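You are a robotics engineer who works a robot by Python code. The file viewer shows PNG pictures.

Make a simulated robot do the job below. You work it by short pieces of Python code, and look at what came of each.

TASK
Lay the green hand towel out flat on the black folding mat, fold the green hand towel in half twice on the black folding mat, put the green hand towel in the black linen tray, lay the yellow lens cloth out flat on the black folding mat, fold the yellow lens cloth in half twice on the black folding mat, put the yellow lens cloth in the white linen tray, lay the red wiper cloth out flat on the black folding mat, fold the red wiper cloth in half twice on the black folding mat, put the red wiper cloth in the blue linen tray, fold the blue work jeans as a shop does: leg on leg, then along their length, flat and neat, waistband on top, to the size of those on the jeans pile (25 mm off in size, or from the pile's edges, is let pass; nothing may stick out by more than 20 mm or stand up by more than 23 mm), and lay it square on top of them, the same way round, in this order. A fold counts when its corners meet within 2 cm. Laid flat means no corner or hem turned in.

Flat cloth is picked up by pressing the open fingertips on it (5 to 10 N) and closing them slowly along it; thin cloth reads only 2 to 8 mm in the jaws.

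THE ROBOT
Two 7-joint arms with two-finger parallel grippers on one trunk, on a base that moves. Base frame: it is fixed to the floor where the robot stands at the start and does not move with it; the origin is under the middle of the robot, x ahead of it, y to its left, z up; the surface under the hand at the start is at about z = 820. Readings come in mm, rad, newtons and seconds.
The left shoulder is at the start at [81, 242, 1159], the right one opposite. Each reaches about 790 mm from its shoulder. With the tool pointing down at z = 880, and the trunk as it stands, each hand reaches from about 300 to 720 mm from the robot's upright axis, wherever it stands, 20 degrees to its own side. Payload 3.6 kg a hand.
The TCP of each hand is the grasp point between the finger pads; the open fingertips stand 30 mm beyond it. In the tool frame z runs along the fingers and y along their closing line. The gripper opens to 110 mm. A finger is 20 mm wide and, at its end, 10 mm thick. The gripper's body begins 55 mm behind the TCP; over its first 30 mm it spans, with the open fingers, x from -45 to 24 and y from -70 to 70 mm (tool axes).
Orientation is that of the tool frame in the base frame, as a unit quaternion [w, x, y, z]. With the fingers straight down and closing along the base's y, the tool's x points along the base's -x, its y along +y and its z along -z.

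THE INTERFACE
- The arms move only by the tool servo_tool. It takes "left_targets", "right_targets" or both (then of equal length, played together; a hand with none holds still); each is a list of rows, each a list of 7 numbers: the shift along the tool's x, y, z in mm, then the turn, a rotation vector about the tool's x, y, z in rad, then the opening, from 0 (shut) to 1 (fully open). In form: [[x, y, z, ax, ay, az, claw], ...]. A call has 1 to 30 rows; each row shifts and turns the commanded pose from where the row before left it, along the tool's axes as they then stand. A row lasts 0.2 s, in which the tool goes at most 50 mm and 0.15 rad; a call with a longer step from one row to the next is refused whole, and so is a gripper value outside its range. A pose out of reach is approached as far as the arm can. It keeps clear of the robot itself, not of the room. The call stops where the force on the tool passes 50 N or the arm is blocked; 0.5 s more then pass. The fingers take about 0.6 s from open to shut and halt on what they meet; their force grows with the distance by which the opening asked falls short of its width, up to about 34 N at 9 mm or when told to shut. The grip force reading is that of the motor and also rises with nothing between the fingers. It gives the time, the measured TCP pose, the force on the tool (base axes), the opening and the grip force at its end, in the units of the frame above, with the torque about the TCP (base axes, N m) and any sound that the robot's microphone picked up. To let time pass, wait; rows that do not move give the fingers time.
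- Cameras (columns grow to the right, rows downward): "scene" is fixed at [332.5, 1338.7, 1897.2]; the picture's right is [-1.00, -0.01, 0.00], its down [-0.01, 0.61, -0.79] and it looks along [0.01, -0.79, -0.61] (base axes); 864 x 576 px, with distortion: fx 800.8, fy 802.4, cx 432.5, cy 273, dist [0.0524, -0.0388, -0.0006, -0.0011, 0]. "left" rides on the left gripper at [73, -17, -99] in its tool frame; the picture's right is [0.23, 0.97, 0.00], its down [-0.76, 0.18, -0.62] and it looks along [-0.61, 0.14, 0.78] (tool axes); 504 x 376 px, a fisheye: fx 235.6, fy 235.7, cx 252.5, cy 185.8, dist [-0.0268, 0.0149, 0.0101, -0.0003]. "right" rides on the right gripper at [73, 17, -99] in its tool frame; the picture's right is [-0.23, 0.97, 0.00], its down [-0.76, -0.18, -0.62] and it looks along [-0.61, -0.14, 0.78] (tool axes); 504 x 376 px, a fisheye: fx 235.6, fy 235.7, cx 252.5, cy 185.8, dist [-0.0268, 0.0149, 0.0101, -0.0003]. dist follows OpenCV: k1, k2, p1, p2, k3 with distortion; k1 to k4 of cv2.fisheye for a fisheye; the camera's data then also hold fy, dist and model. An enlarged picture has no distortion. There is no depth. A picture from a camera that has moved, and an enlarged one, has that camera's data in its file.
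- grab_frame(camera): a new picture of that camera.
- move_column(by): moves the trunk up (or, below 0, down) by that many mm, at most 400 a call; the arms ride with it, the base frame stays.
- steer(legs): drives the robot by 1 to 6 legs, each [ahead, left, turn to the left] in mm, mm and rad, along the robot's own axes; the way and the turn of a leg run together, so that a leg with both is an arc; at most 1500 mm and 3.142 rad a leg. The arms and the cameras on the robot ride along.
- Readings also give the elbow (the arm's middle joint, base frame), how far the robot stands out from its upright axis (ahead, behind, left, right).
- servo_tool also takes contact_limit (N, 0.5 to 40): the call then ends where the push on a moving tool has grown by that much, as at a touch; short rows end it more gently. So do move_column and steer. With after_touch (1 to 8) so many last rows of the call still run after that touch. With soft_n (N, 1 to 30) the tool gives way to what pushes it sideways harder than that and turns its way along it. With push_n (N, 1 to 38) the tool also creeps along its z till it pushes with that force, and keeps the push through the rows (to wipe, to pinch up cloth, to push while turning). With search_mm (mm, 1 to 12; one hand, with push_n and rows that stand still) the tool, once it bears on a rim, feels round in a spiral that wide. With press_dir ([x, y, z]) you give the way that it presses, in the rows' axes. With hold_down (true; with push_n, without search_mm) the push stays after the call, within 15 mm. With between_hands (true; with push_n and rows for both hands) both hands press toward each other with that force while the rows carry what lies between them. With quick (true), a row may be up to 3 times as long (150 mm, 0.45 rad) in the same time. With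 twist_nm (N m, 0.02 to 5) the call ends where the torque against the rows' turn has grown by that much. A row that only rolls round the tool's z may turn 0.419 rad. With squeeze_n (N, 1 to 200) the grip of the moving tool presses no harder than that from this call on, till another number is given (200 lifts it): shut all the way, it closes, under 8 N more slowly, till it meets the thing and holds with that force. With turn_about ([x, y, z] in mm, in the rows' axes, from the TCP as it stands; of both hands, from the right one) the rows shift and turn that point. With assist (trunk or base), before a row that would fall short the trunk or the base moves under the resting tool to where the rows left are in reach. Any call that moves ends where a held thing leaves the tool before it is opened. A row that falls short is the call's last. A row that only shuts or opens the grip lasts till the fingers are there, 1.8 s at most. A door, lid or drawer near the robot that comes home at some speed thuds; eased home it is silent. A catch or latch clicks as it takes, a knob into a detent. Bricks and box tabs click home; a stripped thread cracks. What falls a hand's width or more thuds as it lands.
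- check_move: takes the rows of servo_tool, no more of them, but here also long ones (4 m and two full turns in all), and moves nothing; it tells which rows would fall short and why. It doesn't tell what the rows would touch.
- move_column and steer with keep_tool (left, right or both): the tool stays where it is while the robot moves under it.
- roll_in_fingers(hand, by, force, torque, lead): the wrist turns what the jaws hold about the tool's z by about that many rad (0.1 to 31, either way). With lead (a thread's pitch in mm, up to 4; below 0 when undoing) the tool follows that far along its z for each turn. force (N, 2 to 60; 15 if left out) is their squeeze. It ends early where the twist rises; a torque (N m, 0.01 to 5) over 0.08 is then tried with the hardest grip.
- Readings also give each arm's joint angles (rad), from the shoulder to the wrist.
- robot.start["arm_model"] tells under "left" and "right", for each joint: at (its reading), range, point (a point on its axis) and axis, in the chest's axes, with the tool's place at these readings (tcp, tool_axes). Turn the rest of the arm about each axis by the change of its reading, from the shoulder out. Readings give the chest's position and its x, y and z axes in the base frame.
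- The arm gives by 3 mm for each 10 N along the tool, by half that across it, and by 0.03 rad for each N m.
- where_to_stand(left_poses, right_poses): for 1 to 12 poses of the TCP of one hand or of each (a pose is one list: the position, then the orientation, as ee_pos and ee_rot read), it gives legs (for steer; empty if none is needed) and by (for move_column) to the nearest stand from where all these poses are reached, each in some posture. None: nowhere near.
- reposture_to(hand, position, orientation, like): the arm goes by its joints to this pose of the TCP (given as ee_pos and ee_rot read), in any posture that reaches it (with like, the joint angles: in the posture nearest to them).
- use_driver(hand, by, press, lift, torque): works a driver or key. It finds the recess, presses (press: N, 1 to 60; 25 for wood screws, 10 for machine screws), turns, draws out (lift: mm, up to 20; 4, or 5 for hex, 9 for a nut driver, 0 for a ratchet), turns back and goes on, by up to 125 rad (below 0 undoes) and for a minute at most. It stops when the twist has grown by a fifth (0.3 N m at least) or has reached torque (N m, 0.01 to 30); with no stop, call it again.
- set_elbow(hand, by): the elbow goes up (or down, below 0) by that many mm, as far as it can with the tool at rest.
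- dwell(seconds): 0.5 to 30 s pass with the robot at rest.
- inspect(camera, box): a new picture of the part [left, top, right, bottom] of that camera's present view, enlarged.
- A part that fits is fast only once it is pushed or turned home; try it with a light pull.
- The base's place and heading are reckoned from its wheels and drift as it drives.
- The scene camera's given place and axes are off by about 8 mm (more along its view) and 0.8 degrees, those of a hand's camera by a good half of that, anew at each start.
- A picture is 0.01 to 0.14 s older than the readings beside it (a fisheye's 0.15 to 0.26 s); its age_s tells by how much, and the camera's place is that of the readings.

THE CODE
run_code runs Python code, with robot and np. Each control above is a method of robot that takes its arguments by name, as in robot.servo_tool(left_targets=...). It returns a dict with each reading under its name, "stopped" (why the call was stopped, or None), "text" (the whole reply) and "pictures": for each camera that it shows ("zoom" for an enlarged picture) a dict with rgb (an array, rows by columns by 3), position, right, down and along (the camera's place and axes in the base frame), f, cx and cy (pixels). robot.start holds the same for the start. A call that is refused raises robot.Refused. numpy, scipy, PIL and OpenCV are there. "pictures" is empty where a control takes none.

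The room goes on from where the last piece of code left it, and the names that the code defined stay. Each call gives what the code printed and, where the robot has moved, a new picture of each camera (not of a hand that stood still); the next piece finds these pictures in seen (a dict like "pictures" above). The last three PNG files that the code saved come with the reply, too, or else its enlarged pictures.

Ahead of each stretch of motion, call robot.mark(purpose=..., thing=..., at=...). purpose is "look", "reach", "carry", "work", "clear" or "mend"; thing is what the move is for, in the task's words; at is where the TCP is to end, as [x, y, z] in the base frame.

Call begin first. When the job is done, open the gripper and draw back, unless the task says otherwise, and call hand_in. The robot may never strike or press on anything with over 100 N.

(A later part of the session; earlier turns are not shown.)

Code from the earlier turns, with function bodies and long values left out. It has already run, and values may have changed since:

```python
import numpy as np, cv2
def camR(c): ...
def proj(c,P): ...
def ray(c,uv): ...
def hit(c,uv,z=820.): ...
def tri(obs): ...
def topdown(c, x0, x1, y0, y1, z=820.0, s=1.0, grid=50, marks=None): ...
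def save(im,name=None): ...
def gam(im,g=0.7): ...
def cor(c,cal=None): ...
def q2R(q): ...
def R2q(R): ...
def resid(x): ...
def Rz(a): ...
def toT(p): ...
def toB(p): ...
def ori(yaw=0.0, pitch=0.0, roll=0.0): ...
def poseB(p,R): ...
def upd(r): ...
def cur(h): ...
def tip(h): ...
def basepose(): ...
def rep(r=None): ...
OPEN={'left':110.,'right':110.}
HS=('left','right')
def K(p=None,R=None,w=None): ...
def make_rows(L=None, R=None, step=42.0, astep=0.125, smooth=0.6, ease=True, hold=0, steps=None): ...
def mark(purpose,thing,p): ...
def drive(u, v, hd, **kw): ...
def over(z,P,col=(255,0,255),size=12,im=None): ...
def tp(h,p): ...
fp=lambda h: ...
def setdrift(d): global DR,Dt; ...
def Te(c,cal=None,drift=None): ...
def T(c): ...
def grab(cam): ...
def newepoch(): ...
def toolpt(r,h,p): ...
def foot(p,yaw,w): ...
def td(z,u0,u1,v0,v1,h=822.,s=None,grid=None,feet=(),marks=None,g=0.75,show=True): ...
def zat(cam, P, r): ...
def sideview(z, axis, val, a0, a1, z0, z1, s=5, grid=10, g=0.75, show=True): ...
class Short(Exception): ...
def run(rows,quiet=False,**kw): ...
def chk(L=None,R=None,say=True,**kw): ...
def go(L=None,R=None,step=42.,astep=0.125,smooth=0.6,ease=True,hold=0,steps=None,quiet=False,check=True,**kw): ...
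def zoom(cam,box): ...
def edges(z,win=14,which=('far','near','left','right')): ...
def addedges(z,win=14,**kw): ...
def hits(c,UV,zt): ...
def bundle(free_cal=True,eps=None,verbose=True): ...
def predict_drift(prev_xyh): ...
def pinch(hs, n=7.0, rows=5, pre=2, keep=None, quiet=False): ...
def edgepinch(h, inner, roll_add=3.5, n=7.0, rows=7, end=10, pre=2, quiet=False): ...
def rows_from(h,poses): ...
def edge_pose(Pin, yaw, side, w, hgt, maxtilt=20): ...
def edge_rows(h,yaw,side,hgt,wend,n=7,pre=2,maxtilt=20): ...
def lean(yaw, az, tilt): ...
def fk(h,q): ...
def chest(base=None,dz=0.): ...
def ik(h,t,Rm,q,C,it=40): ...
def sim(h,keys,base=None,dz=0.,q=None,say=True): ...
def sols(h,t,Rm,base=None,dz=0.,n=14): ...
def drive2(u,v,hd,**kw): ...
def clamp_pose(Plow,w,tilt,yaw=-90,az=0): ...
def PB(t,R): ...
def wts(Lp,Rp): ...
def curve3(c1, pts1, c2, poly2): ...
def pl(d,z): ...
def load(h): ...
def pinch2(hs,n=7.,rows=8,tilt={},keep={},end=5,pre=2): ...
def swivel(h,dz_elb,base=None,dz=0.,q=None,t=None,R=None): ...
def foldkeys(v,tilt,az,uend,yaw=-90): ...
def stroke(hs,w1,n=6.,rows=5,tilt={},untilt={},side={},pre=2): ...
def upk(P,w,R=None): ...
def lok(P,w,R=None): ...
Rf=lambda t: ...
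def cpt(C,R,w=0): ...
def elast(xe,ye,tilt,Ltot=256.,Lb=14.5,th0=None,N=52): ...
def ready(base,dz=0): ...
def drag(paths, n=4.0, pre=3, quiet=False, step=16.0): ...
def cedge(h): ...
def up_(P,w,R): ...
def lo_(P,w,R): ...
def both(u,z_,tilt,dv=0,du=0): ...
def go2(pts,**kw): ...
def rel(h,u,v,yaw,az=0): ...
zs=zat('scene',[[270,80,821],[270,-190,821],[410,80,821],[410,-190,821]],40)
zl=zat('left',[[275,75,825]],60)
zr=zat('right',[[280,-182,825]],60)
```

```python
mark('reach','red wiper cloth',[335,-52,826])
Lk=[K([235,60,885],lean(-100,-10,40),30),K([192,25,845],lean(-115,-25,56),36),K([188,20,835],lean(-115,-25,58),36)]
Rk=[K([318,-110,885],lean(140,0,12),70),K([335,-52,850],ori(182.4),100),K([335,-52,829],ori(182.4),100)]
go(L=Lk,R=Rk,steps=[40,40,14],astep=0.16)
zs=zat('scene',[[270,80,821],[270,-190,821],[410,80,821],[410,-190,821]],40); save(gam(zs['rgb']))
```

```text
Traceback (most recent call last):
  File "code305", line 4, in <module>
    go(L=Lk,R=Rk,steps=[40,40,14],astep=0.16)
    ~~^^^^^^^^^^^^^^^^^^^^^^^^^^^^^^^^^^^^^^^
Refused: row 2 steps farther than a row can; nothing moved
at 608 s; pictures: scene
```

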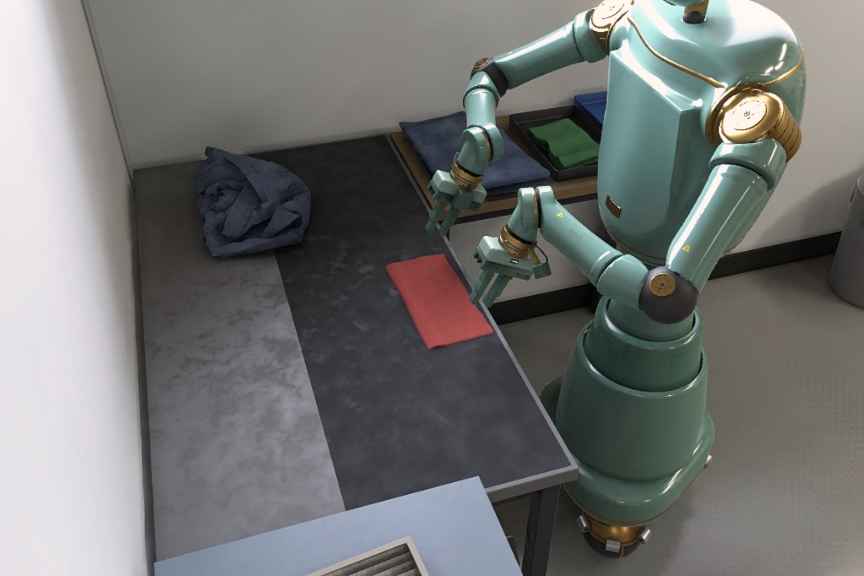

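```python
go(L=Lk,R=Rk,steps=[40,40,14],astep=0.14)
zs=zat('scene',[[270,80,821],[270,-190,821],[410,80,821],[410,-190,821]],40); save(gam(zs['rgb']))
```

```text
L tip [188.7  20.8 835.8] z-ax [ 0.77 -0.36 -0.53] yaw -115 w 36.0 F [0.6 1.6 0.3] grip 0.1 elb [  -6.  380. 1028.]
R tip [334.7 -50.8 832. ] z-ax [-0.  0. -1.] yaw -178 w 99.9 F [ 0.3 -0.5  0.6] grip 0.0 elb [ 134. -254. 1113.]
t 611.5 base [-195.042  -41.469   -0.013]
at 612 s; pictures: scene, right, left, v550.png
```

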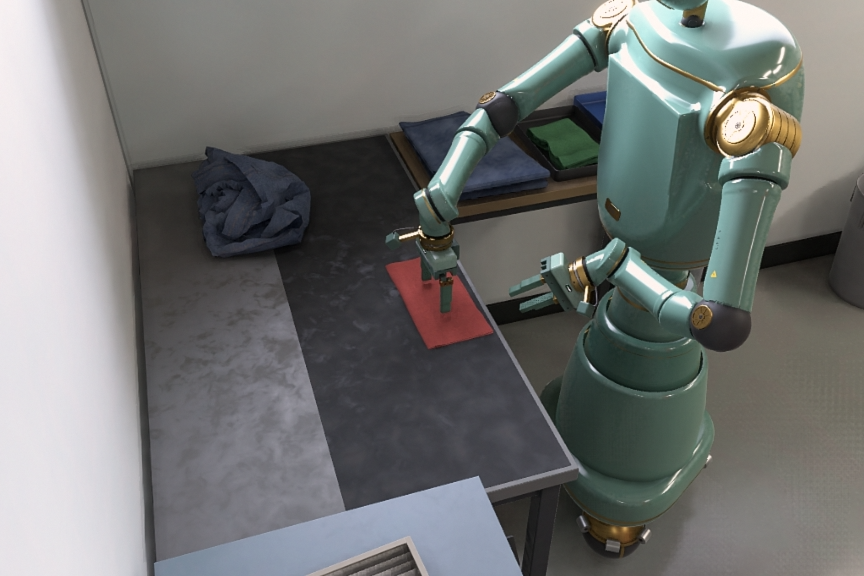

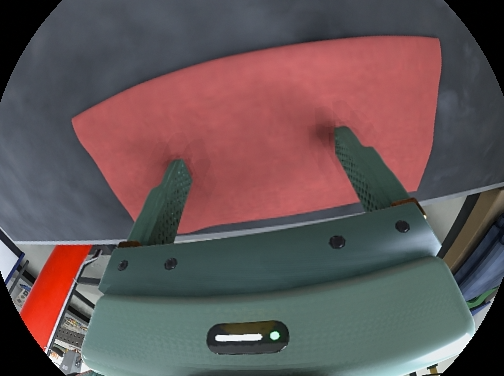

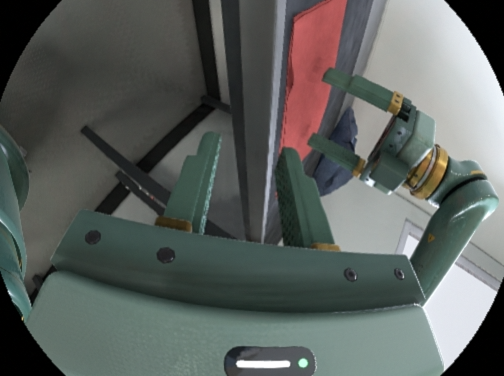

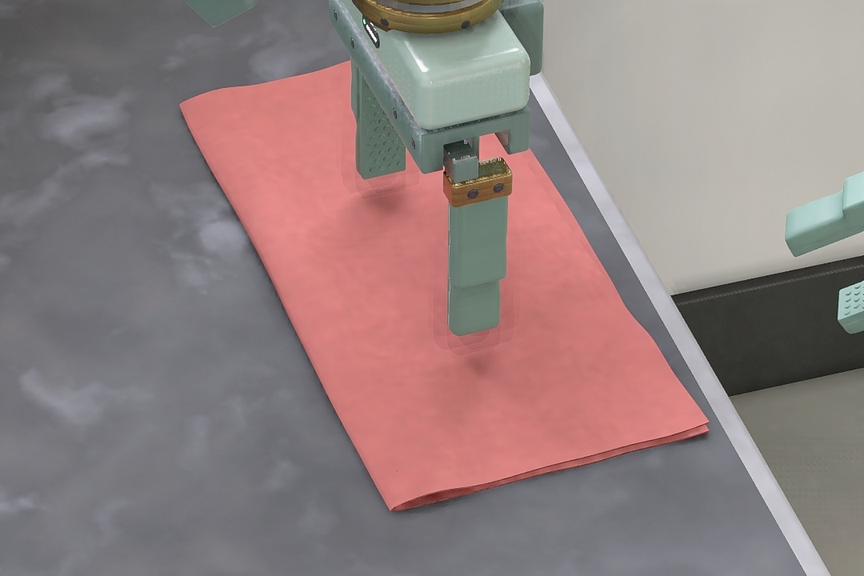

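```python
mark('work','red wiper cloth',[359,-80,824])
w=OPEN['right']/110
run({'right_targets':[[0,0,3,0,0,0,w],[0,0,2,0,0,0,w]]+[[0,0,0,0,0,0,w]]*3},push_n=8)
load('right')
```

```text
L tip [188.5  21.  835.8] z-ax [ 0.77 -0.36 -0.53] yaw -115 w 36.0 F [-0.3 -0.2 -0.1] grip 0.0 elb [  -6.  380. 1028.]
R tip [335.5 -50.9 822.6] z-ax [ 0.  0. -1.] yaw -178 w 99.9 F [-1.  -0.6  8.3] grip 0.4 elb [ 136. -250. 1108.]
t 612.7 base [-195.042  -41.469   -0.013]
right Fz 8.3 torque [-0.147 -0.041 -0.03 ] centre of load along +y 18 mm y-axis [ 0.042 -0.999  0.   ]
at 613 s; pictures: scene, right
```

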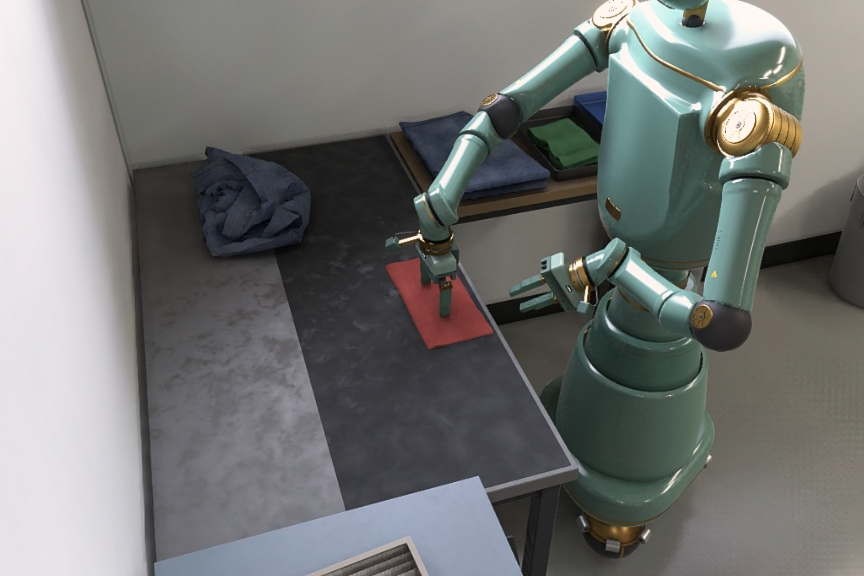

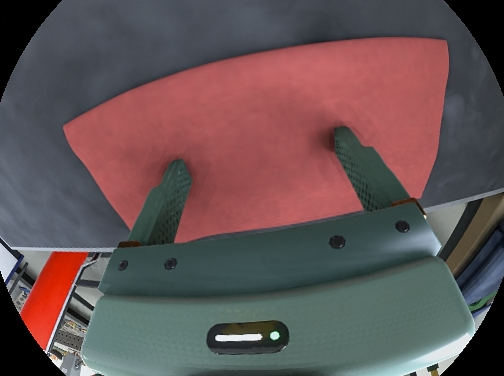

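```python
R_=cur('right')[1]
rz=lambda a:Rz(np.radians(a))@R_
drag({'right':[([14,-6,0],rz(-23.1)),([27,-13,0],rz(-46.2)),([31,-20,0],rz(-69.3)),([24,-26,0],rz(-92.4))]},n=8,pre=0,step=3.3)
load('right')
zs=zat('scene',[[220,0,821],[220,-160,821],[500,0,821],[500,-160,821]],30); save(gam(zs['rgb'])); td(zs,190,530,-200,40,h=824)
save(gam(grab('left')['rgb']))
```

```text
L tip [188.6  21.1 836. ] z-ax [ 0.77 -0.36 -0.53] yaw -115 w 36.0 F [ 0.4  0.7 -0.5] grip 0.0 elb [  -6.  380. 1028.]
R tip [358.8 -76.3 820.8] z-ax [ 0.  0. -1.] yaw 90 w 99.9 F [-0.1  0.7  7.1] grip 0.1 elb [ 133. -244. 1108.]
t 616.3 base [-195.042  -41.469   -0.013]
right Fz 7.1 torque [-0.048  0.009  0.08 ] centre of load along +y 1 mm y-axis [-1.    -0.006  0.   ]
at 616 s; pictures: scene, right, v551.png, v552.png, v553.png
```

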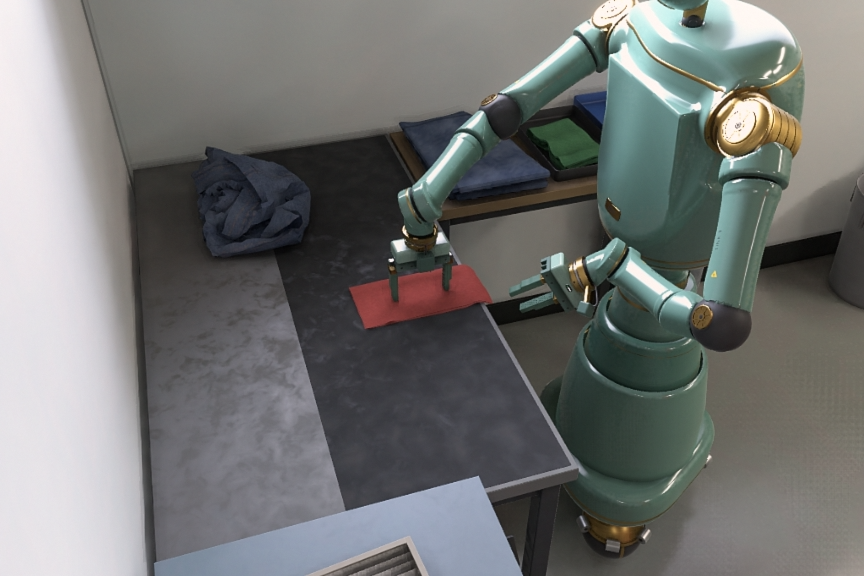

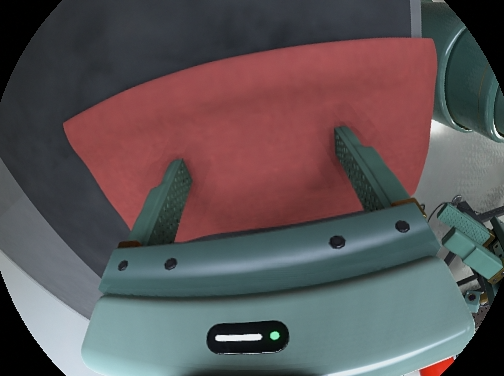

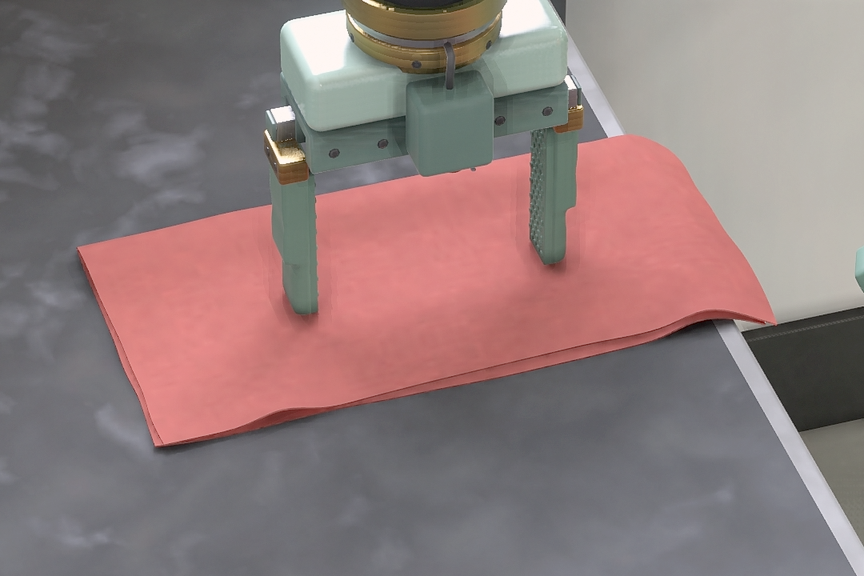

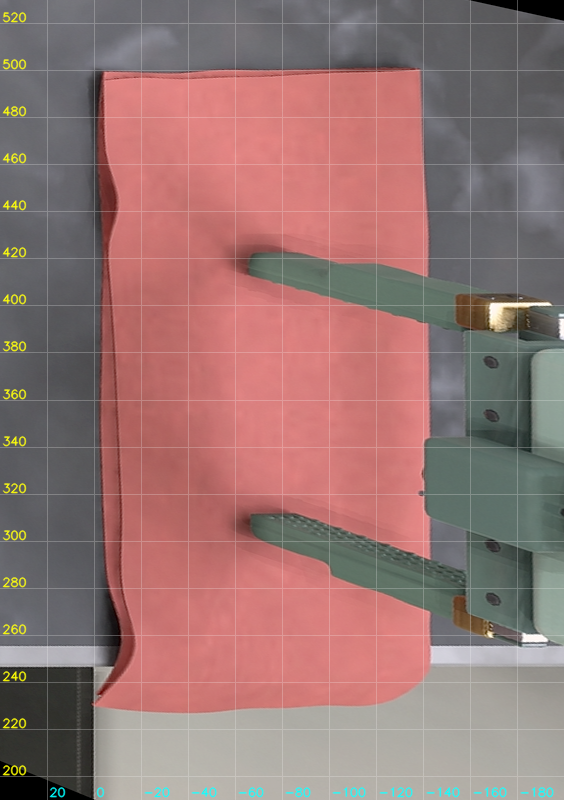

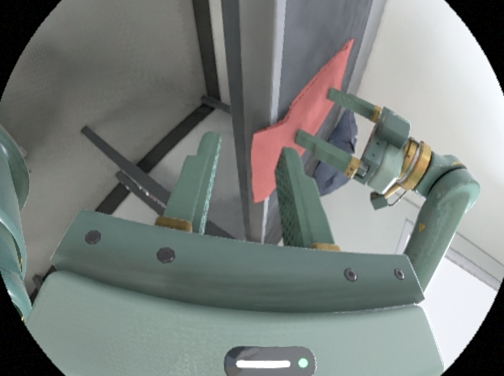

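```python
zs=zat('scene',[[228,-5,815],[228,-145,815]],30); save(gam(zs['rgb']))
zl=zat('left',[[228,-5,815],[228,-145,815]],25); save(gam(zl['rgb']))
zr=zat('right',[[228,-5,815],[228,-145,815]],25); save(gam(zr['rgb']))
```

```text
at 616 s; pictures: v554.png, v555.png, v556.png
```

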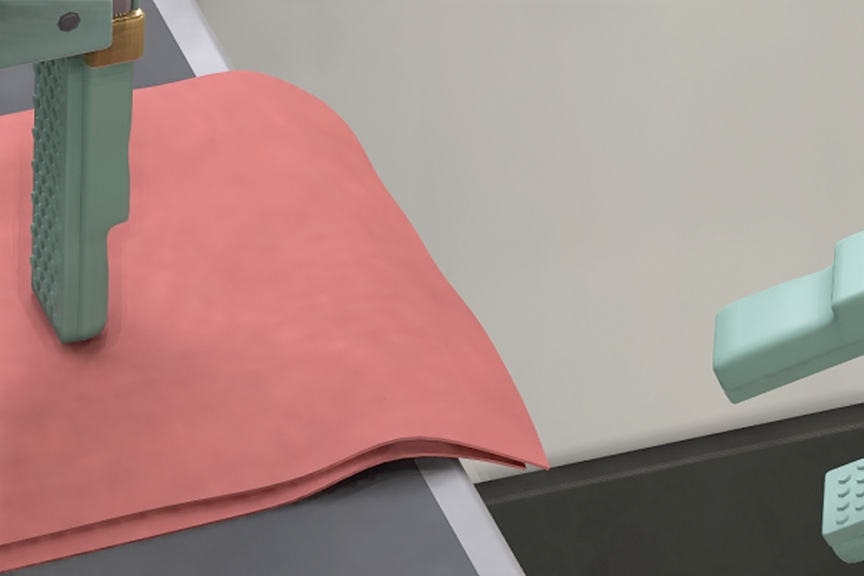

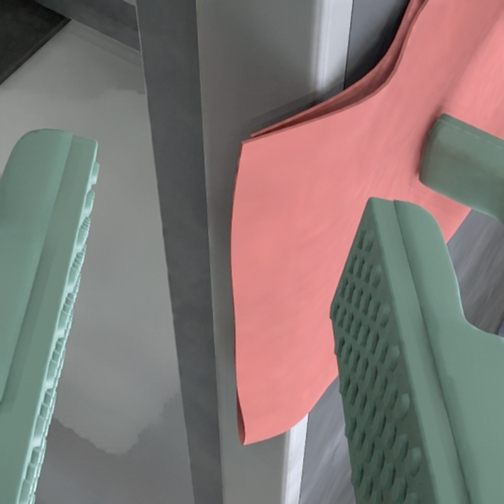

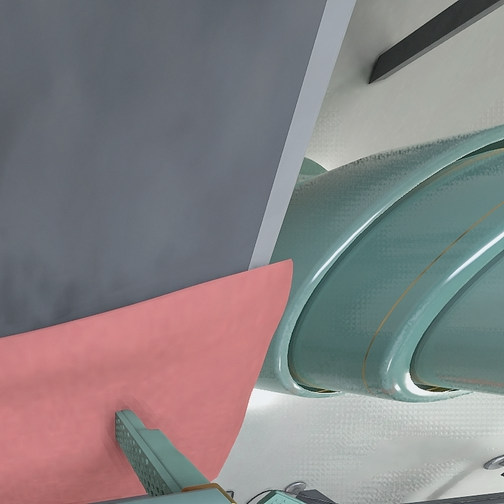

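```python
print('hem corner upper',tri([(T(zs),(549,468)),(T(zl),(243,142))]))
print('hem corner lower',tri([(T(zs),(526,466)),(T(zl),(252,135))]))
print('fold corner',tri([(T(zl),(243,444)),(T(zr),(292,259))]))
print('table edge from left cam',hit(T(zl),(317,85),821),hit(T(zl),(345,80),821),hit(T(zl),(290,430),821))
print('table edge from right cam',hit(T(zr),(272,262),821),hit(T(zr),(249,268),821))
print('table edge from scene',hit(T(zs),(458,458),821),hit(T(zs),(413,460),821))
```

```text
hem corner upper (array([224.971 , -11.1877, 813.7375]), [0.42520953336350586, 0.42520953336340656])
hem corner lower (array([229.0806, -13.509 , 813.1834]), [0.23422583781292147, 0.23422583781279144])
fold corner (array([ 225.4405, -142.7723,  812.8048]), [1.345148284693168, 1.3451482846932308])
table edge from left cam [239.7878  -5.1455 821.    ] [251.3257 -13.1715 821.    ] [ 239.7797 -150.8921  821.    ]
table edge from right cam [ 242.2677 -143.9271  821.    ] [ 251.5486 -144.0319  821.    ]
table edge from scene [245.1963 -11.1951 821.    ] [254.1313 -13.3421 821.    ]
at 616 s; pictures: none, as the robot has not moved
```

```python
AZ=15
def RL(t,a=None): a=AZ if a is None else a; return lean(-90-a,-a,t)
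def RR(t,a=None): a=AZ if a is None else a; return lean(90+a,a,t)
mark('reach','red wiper cloth',[240,-77,815])
Rk=[K([358,-78,850],ori(90),100),K([290,-115,880],RR(22,10),70),lo_([203,-138,835],44,RR(48)),lo_([207,-138,803],42,RR(58)),lo_([226,-133,798],40,RR(60))]
Lk=[K(),K(),lo_([192,0,812],38,RL(58,20)),lo_([207,-16,801],40,RL(60)),lo_([226,-21,798],40,RL(60))]
print(chk(L=Lk,R=Rk,say=False))
go(L=Lk,R=Rk,steps=[22,42,42,25,14],astep=0.135)
zs=zat('scene',[[228,-5,815],[228,-145,815]],45); save(gam(zs['rgb']))
zl=zat('left',[[235,-20,815]],45); save(gam(zl['rgb']))
zr=zat('right',[[235,-135,815]],45); save(gam(zr['rgb']))
```

```text
every row is in reach
L tip [234.8 -24.  814.1] z-ax [ 0.84 -0.22 -0.5 ] yaw -105 w 39.7 F [0.4 0.5 0. ] grip 0.1 elb [  5. 303. 992.]
R tip [ 235.2 -131.9  811.9] z-ax [ 0.84  0.22 -0.5 ] yaw 105 w 40.9 F [ 0.1 -0.3 -0.1] grip 0.0 elb [   2. -445. 1024.]
t 619.3 base [-195.042  -41.469   -0.013]
at 619 s; pictures: scene, right, left, v557.png, v558.png, v559.png
```

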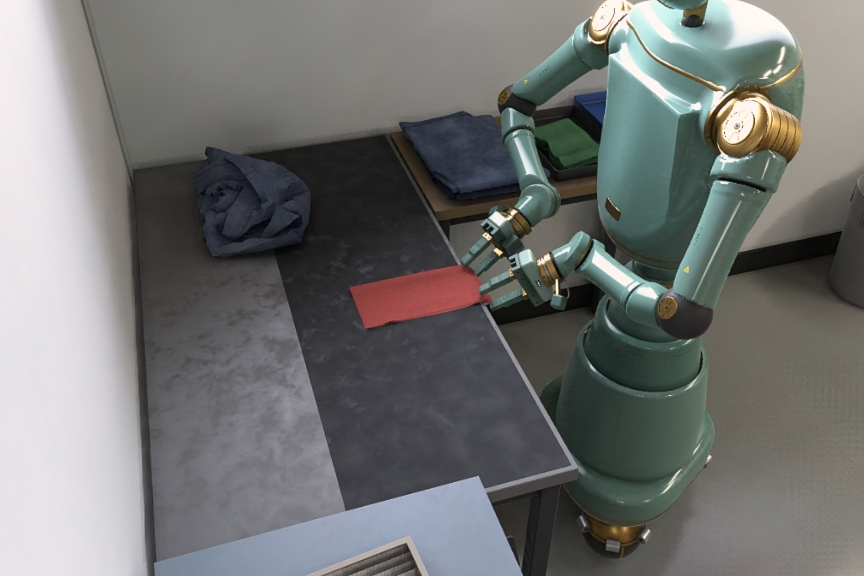

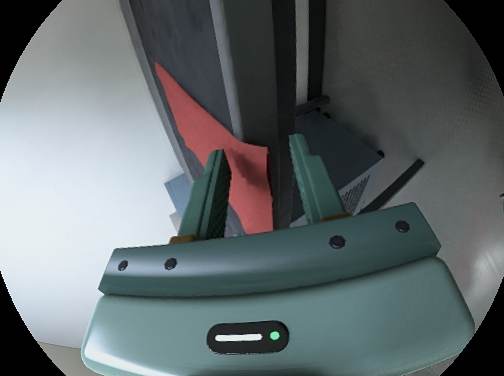

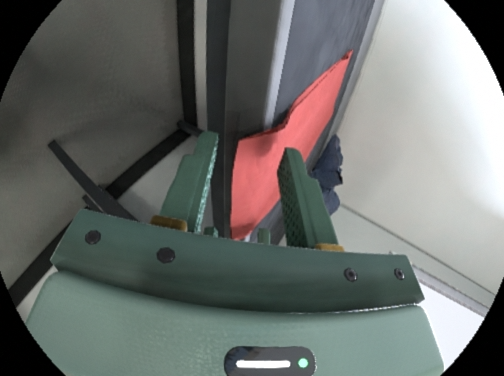

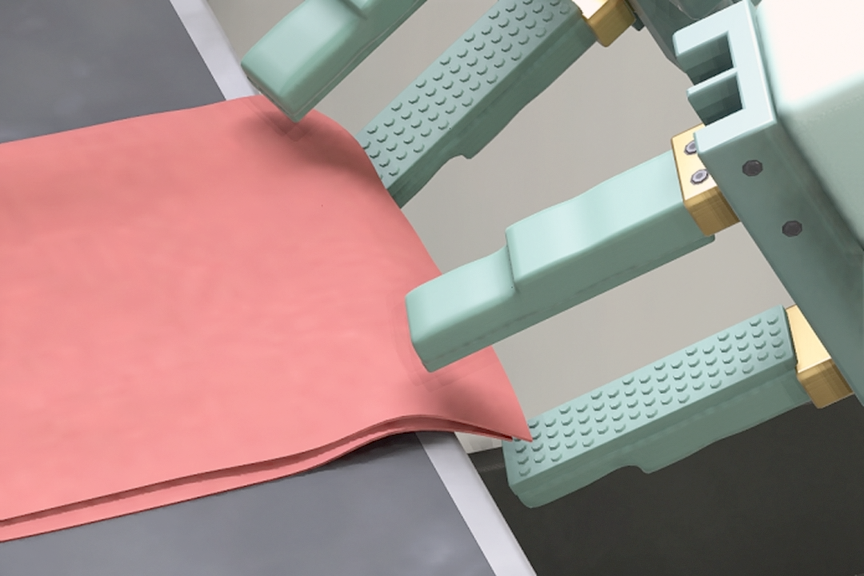

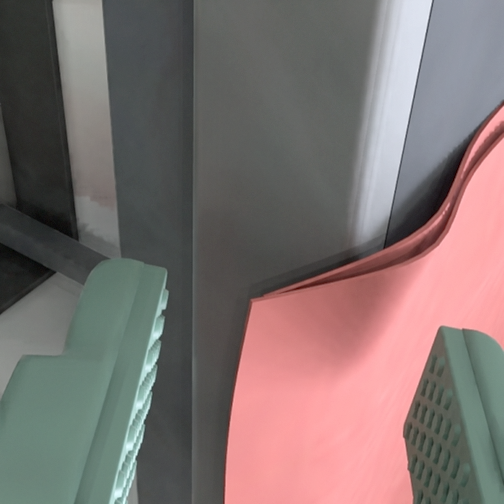

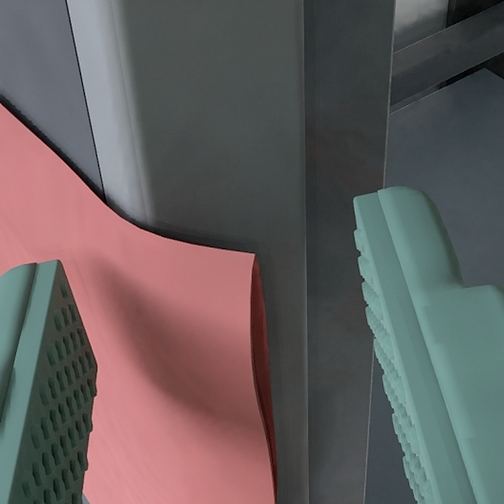

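```python
c=tri([(T(zs),(532,440)),(T(zl),(252,301))]); print('corner',c)
a=tri([(T(zs),(505,480)),(T(zl),(166,268))]); print('left lower pad outer tip corner',a)
b=tri([(T(zs),(431,371)),(T(zl),(442,327))]); print('left upper pad outer tip corner',b)
for h in HS:
    R_=cur(h)[1]; y=R_[:,1]*np.sign(R_[2,1]); x=R_[:,0]
    print(h,'lo corner',(tip(h)-y*20+x*10).round(1),'up corner',(tip(h)+y*20+x*10).round(1))
print('right: corner at z=813',hit(T(zr),(255,254),813),'at 810',hit(T(zr),(255,254),810))
print('right upper pad corner',tri([(T(zs),(262,96)),(T(zr),(58,261))]))
```

```text
corner (array([225.2434, -11.2135, 814.1314]), [0.602451499591779, 0.6024514995918895])
left lower pad outer tip corner (array([228.7689, -17.1667, 796.9562]), [0.007706130744780974, 0.007706130744667109])
left upper pad outer tip corner (array([247.9037, -20.3977, 834.3278]), [1.1946780408340287, 1.1946780408339872])
left lo corner [227.7 -11.8 796.7] up corner [247.1 -16.9 831.4]
right lo corner [ 228.  -144.1  794.6] up corner [ 247.5 -139.   829.2]
right: corner at z=813 [ 227.1378 -147.8638  813.    ] at 810 [ 231.8299 -142.8781  810.    ]
right upper pad corner (array([ 250.5365, -137.4617,  830.0618]), [2.762674041558991, 2.762674041558938])
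at 619 s; pictures: none, as the robot has not moved
```

```python
Lk=[lo_([236,-23,803],38,RL(60)),lo_([238,-23,821],24,RL(60)),lo_([244,-24,832],14,RL(60)),lo_([246,-24.5,833],10,RL(60))]
Rk=[lo_([236,-128,804],38,RR(60)),lo_([238,-127,822],24,RR(60)),lo_([244,-125,833],14,RR(60)),lo_([246,-124.5,834],10,RR(60))]
go(L=Lk,R=Rk,step=8,smooth=.4,contact_limit=6)
zs=zat('scene',[[228,-5,815],[228,-145,815]],45); save(gam(zs['rgb']))
zl=zat('left',[[235,-20,835]],35); save(gam(zl['rgb']))
zr=zat('right',[[235,-135,835]],35); save(gam(zr['rgb']))
```

```text
NOTE: stopped in row 5 (right hand): the force on the tool changed by as much as was asked; the commanded pose now lies on the row's line, as far along as the tool got
STOPPED: stopped in row 5 (right hand): the force on the tool changed by as much as was asked; the commanded pose now lies on the row's line, as far along as the tool got
L tip [244.3 -24.  829.9] z-ax [ 0.84 -0.22 -0.49] yaw -105 w 15.7 F [2.4 1.7 6.7] grip 0.0 elb [ 10. 308. 992.]
R tip [ 244.1 -123.2  830. ] z-ax [ 0.84  0.22 -0.49] yaw 104 w 15.2 F [ 0.8 -1.2  8.3] grip 0.1 elb [   7. -444. 1024.]
t 621.0 base [-194.949  -41.504   -0.013]
at 621 s; pictures: scene, right, left, v560.png, v561.png, v562.png
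```

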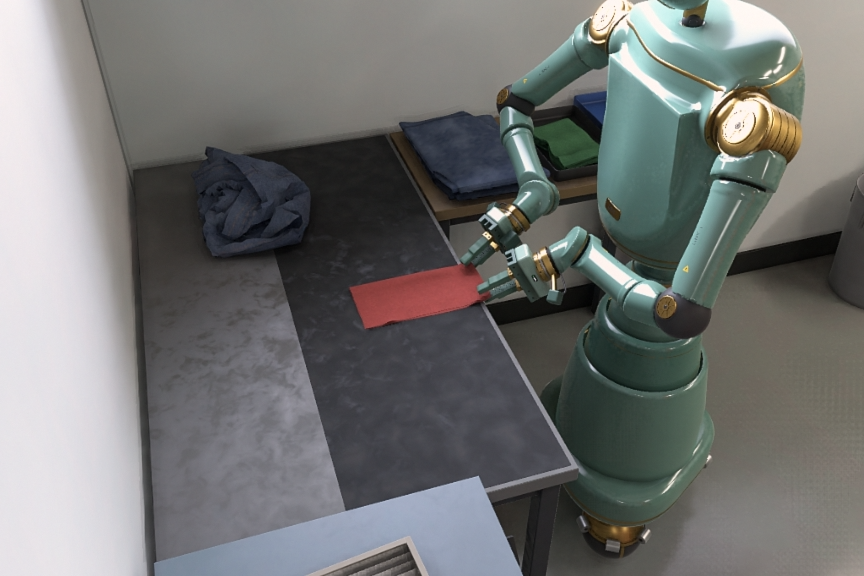

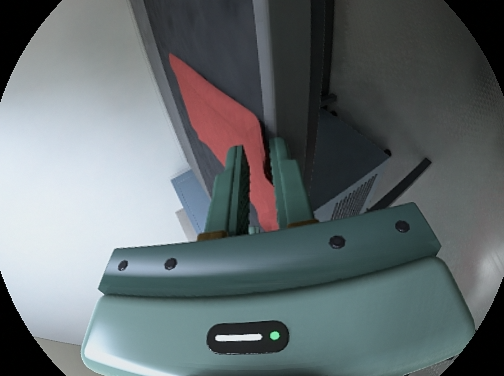

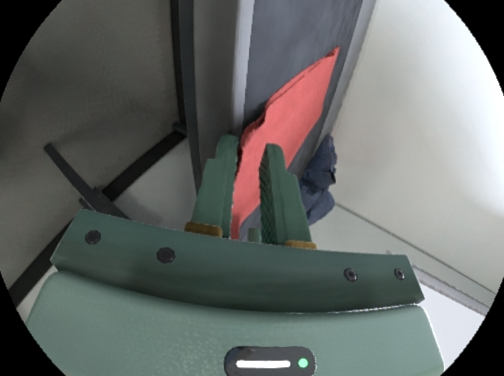

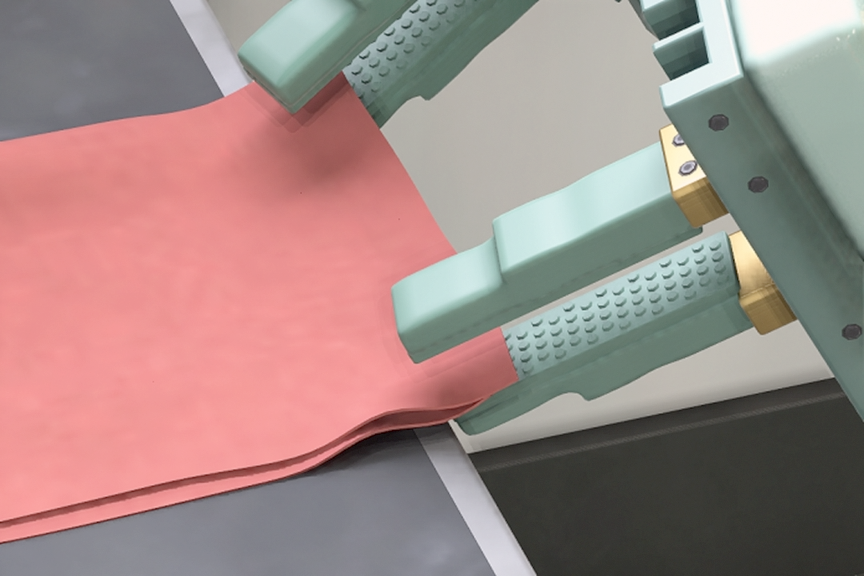

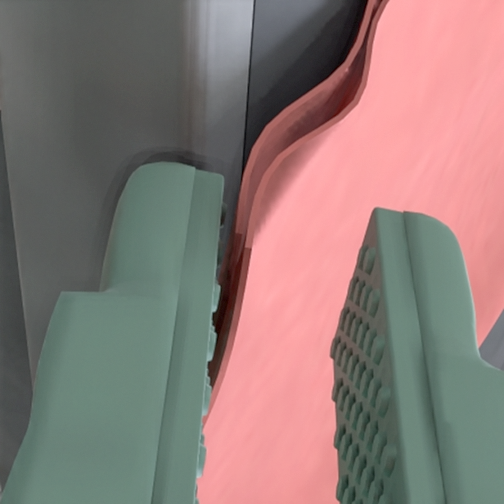

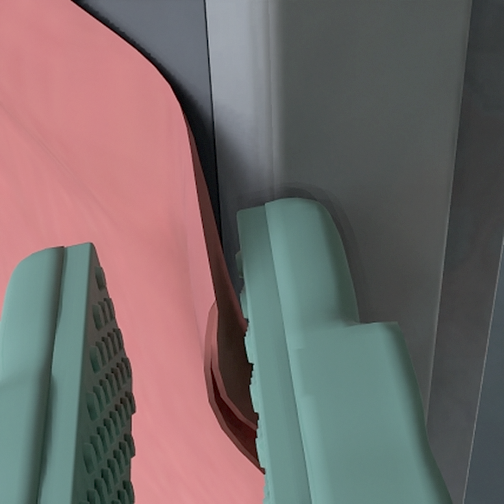

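```python
Lk=[lo_([241,-23.5,829],12,RL(60)),lo_([242.5,-24,833],4,RL(60)),lo_([243,-24,834],0,RL(60))]
Rk=[lo_([241,-124.5,829],12,RR(60)),lo_([242.5,-124,833],4,RR(60)),lo_([243,-124,834],0,RR(60))]
go(L=Lk,R=Rk,step=5,smooth=.3,hold=2)
zs=zat('scene',[[228,-5,815],[228,-145,815]],45); save(gam(zs['rgb']))
zl=zat('left',[[235,-20,835]],35); save(gam(zl['rgb']))
zr=zat('right',[[235,-135,835]],35); save(gam(zr['rgb']))
```

```text
L tip [239.9 -23.6 831.7] z-ax [ 0.83 -0.23 -0.5 ] yaw -105 w 2.1 F [-0.1 -0.4  0.2] grip 33.7 elb [ 12. 308. 992.]
R tip [ 241.  -125.   831.8] z-ax [ 0.83  0.23 -0.51] yaw 105 w 2.1 F [-0.   0.5 -0.9] grip 33.8 elb [   6. -445. 1030.]
t 622.0 base [-195.078  -41.562   -0.013]
at 622 s; pictures: scene, right, left, v563.png, v564.png, v565.png
```

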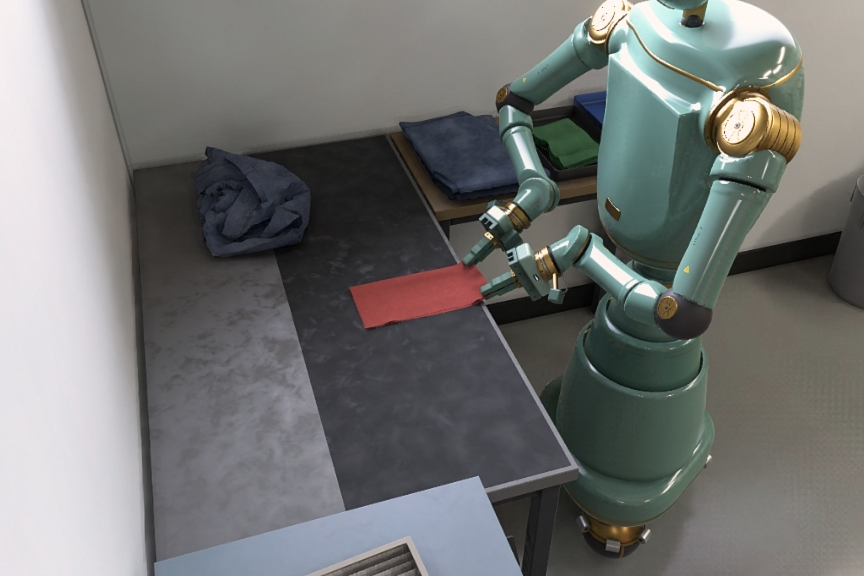

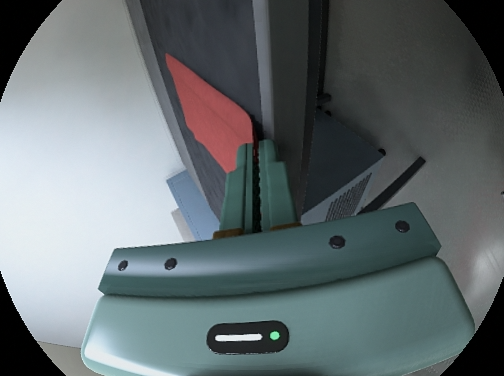

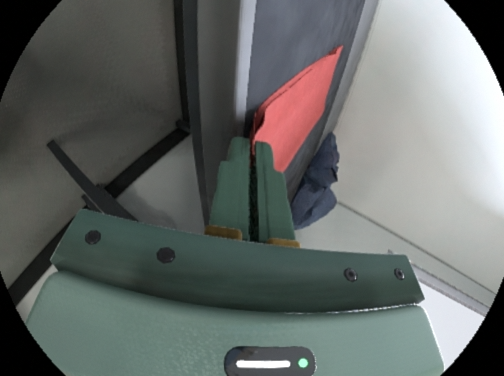

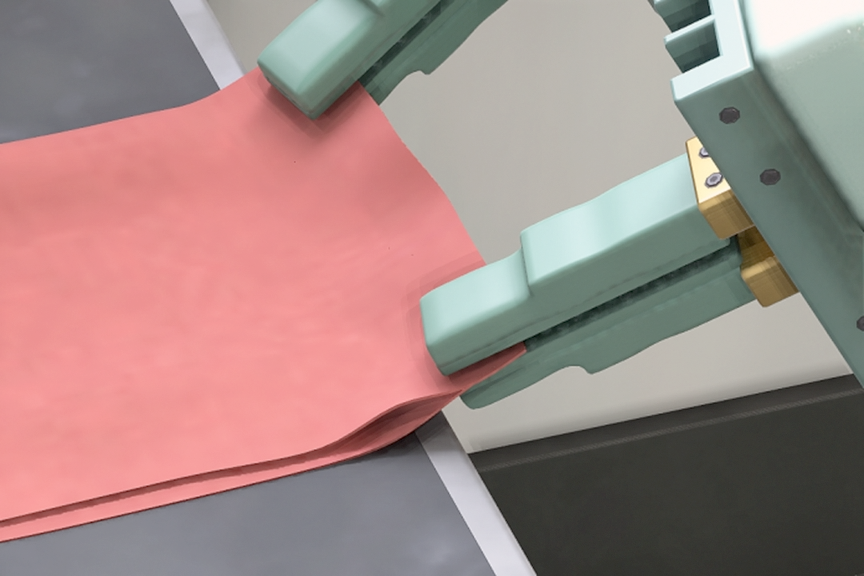

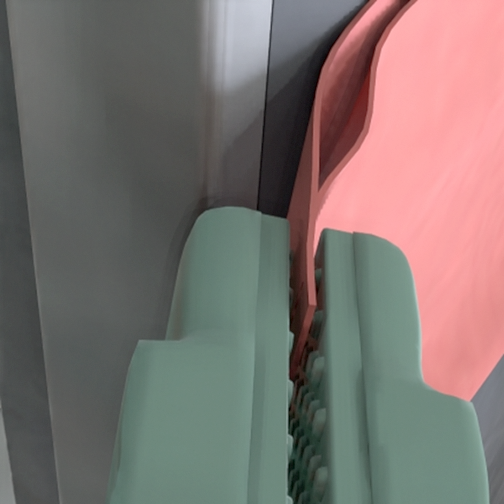

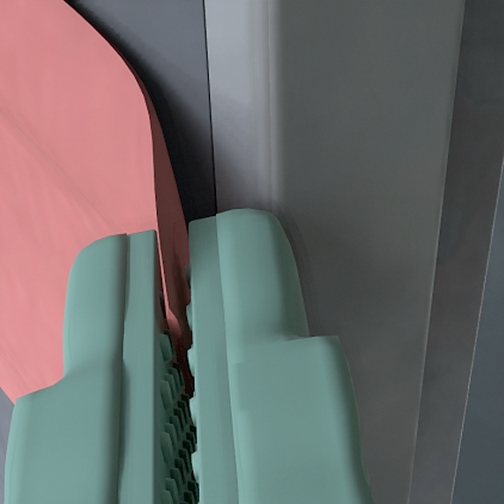

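```python
VL,VR=-23.0,-125.5
def both(u,z_,tilt,dv=0,du=0): return K([u+du,VL+dv,z_],RL(tilt),0),K([u-du,VR+dv,z_],RR(tilt),0)
mark('work','red wiper cloth',[262,-74,1085])
go2([(244,860,58),(258,930,52),(268,1010,47),(266,1060,45),(262,1086,45)],steps=[20,34,34,24,14],hold=2)
zs=zat('scene',[[270,-75,821],[270,-75,1090]],80); save(gam(zs['rgb']))
sideview(zs,'v',-11,200,340,800,940,s=5)
zl=zat('left',[[272,-75,825]],90); save(gam(zl['rgb']))
```

```text
L tip [ 263.5  -23.2 1087.7] z-ax [ 0.68 -0.19 -0.7 ] yaw -105 w 2.1 F [-0.2  1.3 -0.8] grip 34.0 elb [  98.  229. 1043.]
R tip [ 263.6 -125.1 1084.2] z-ax [ 0.68  0.18 -0.71] yaw 105 w 2.1 F [-0.4 -0.1  0.4] grip 34.1 elb [ 109. -438. 1145.]
t 624.7 base [-195.042  -41.469   -0.013]
at 626 s; pictures: scene, right, left, v566.png, v567.png, v568.png
```

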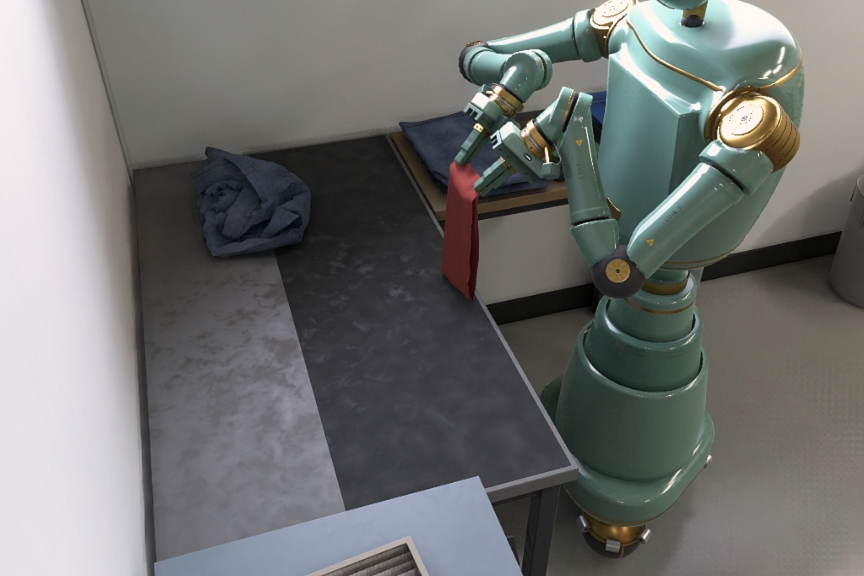

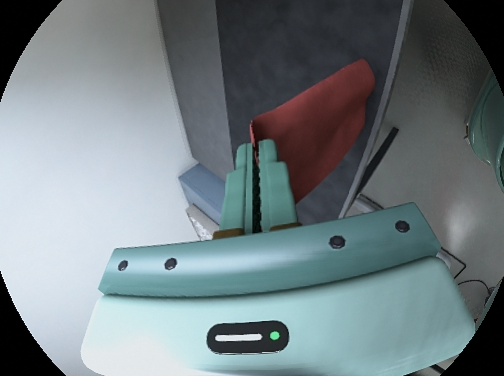

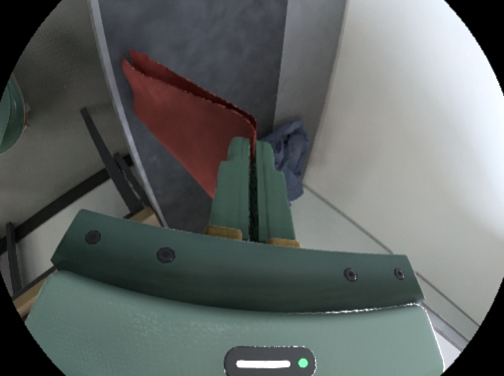

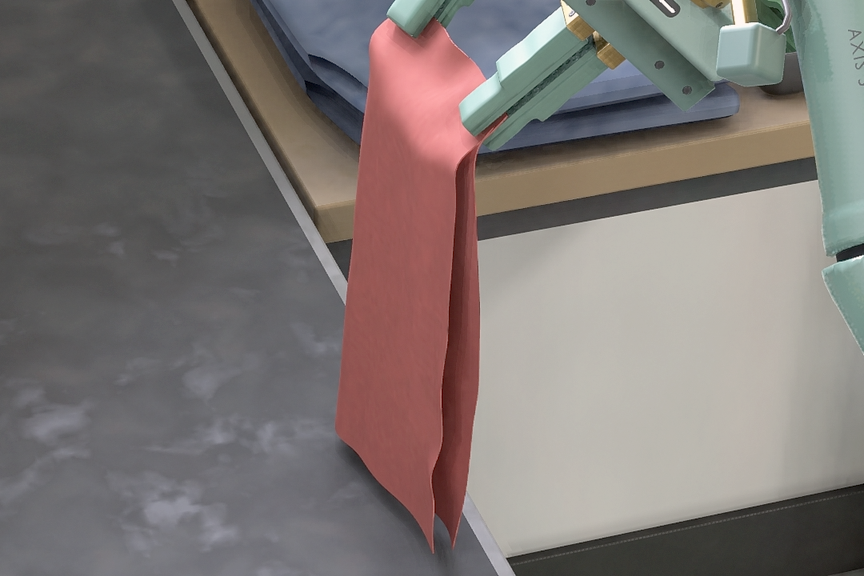

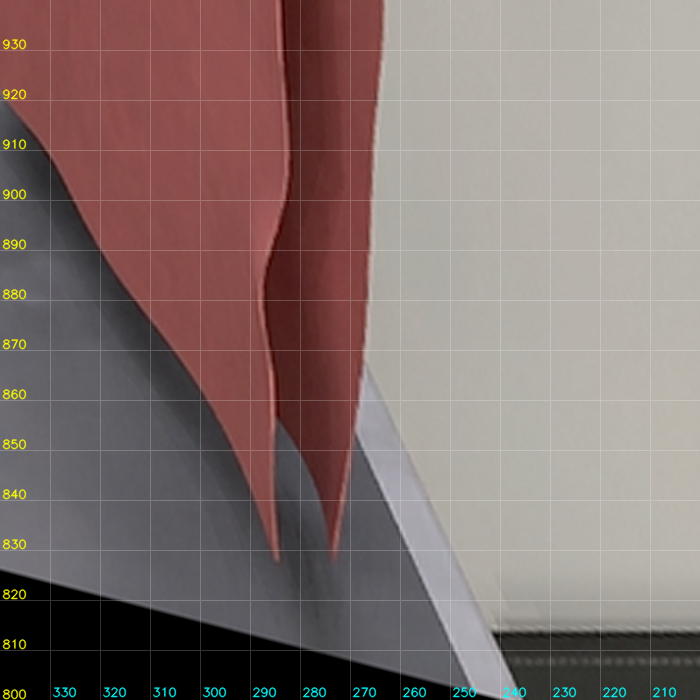

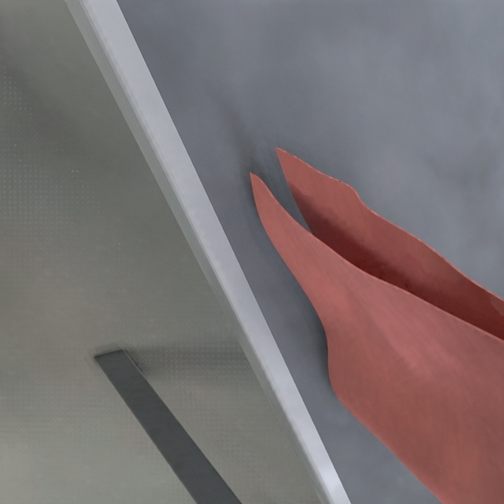

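```python
pts=[(272,1078,45),(298,1071,45),(335,1048,45),(380,1002,45),(420,957,45)]
ks=[both(*p) for p in pts]; print(chk(L=[k[0] for k in ks],R=[k[1] for k in ks],say=False))
go2(pts,steps=[8,12,18,24,24],hold=1)
zs=zat('scene',[[270,0,821],[270,-150,821],[420,0,950],[420,-150,950]],50); save(gam(zs['rgb']))
td(zs,240,440,-180,30,h=823)
zr=zat('right',[[290,-120,825]],70); save(gam(zr['rgb']))
```

```text
every row is in reach
L tip [418.2 -20.8 954.8] z-ax [ 0.68 -0.18 -0.71] yaw -105 w 2.1 F [-0.9  0.3  0.1] grip 34.0 elb [ 105.  251. 1055.]
R tip [ 418.8 -125.9  958. ] z-ax [ 0.69  0.18 -0.7 ] yaw 105 w 2.1 F [ 0.2  0.3 -0.4] grip 34.0 elb [ 102. -402. 1096.]
t 629.0 base [-195.042  -41.469   -0.013]
at 629 s; pictures: scene, right, left, v569.png, v570.png, v571.png
```

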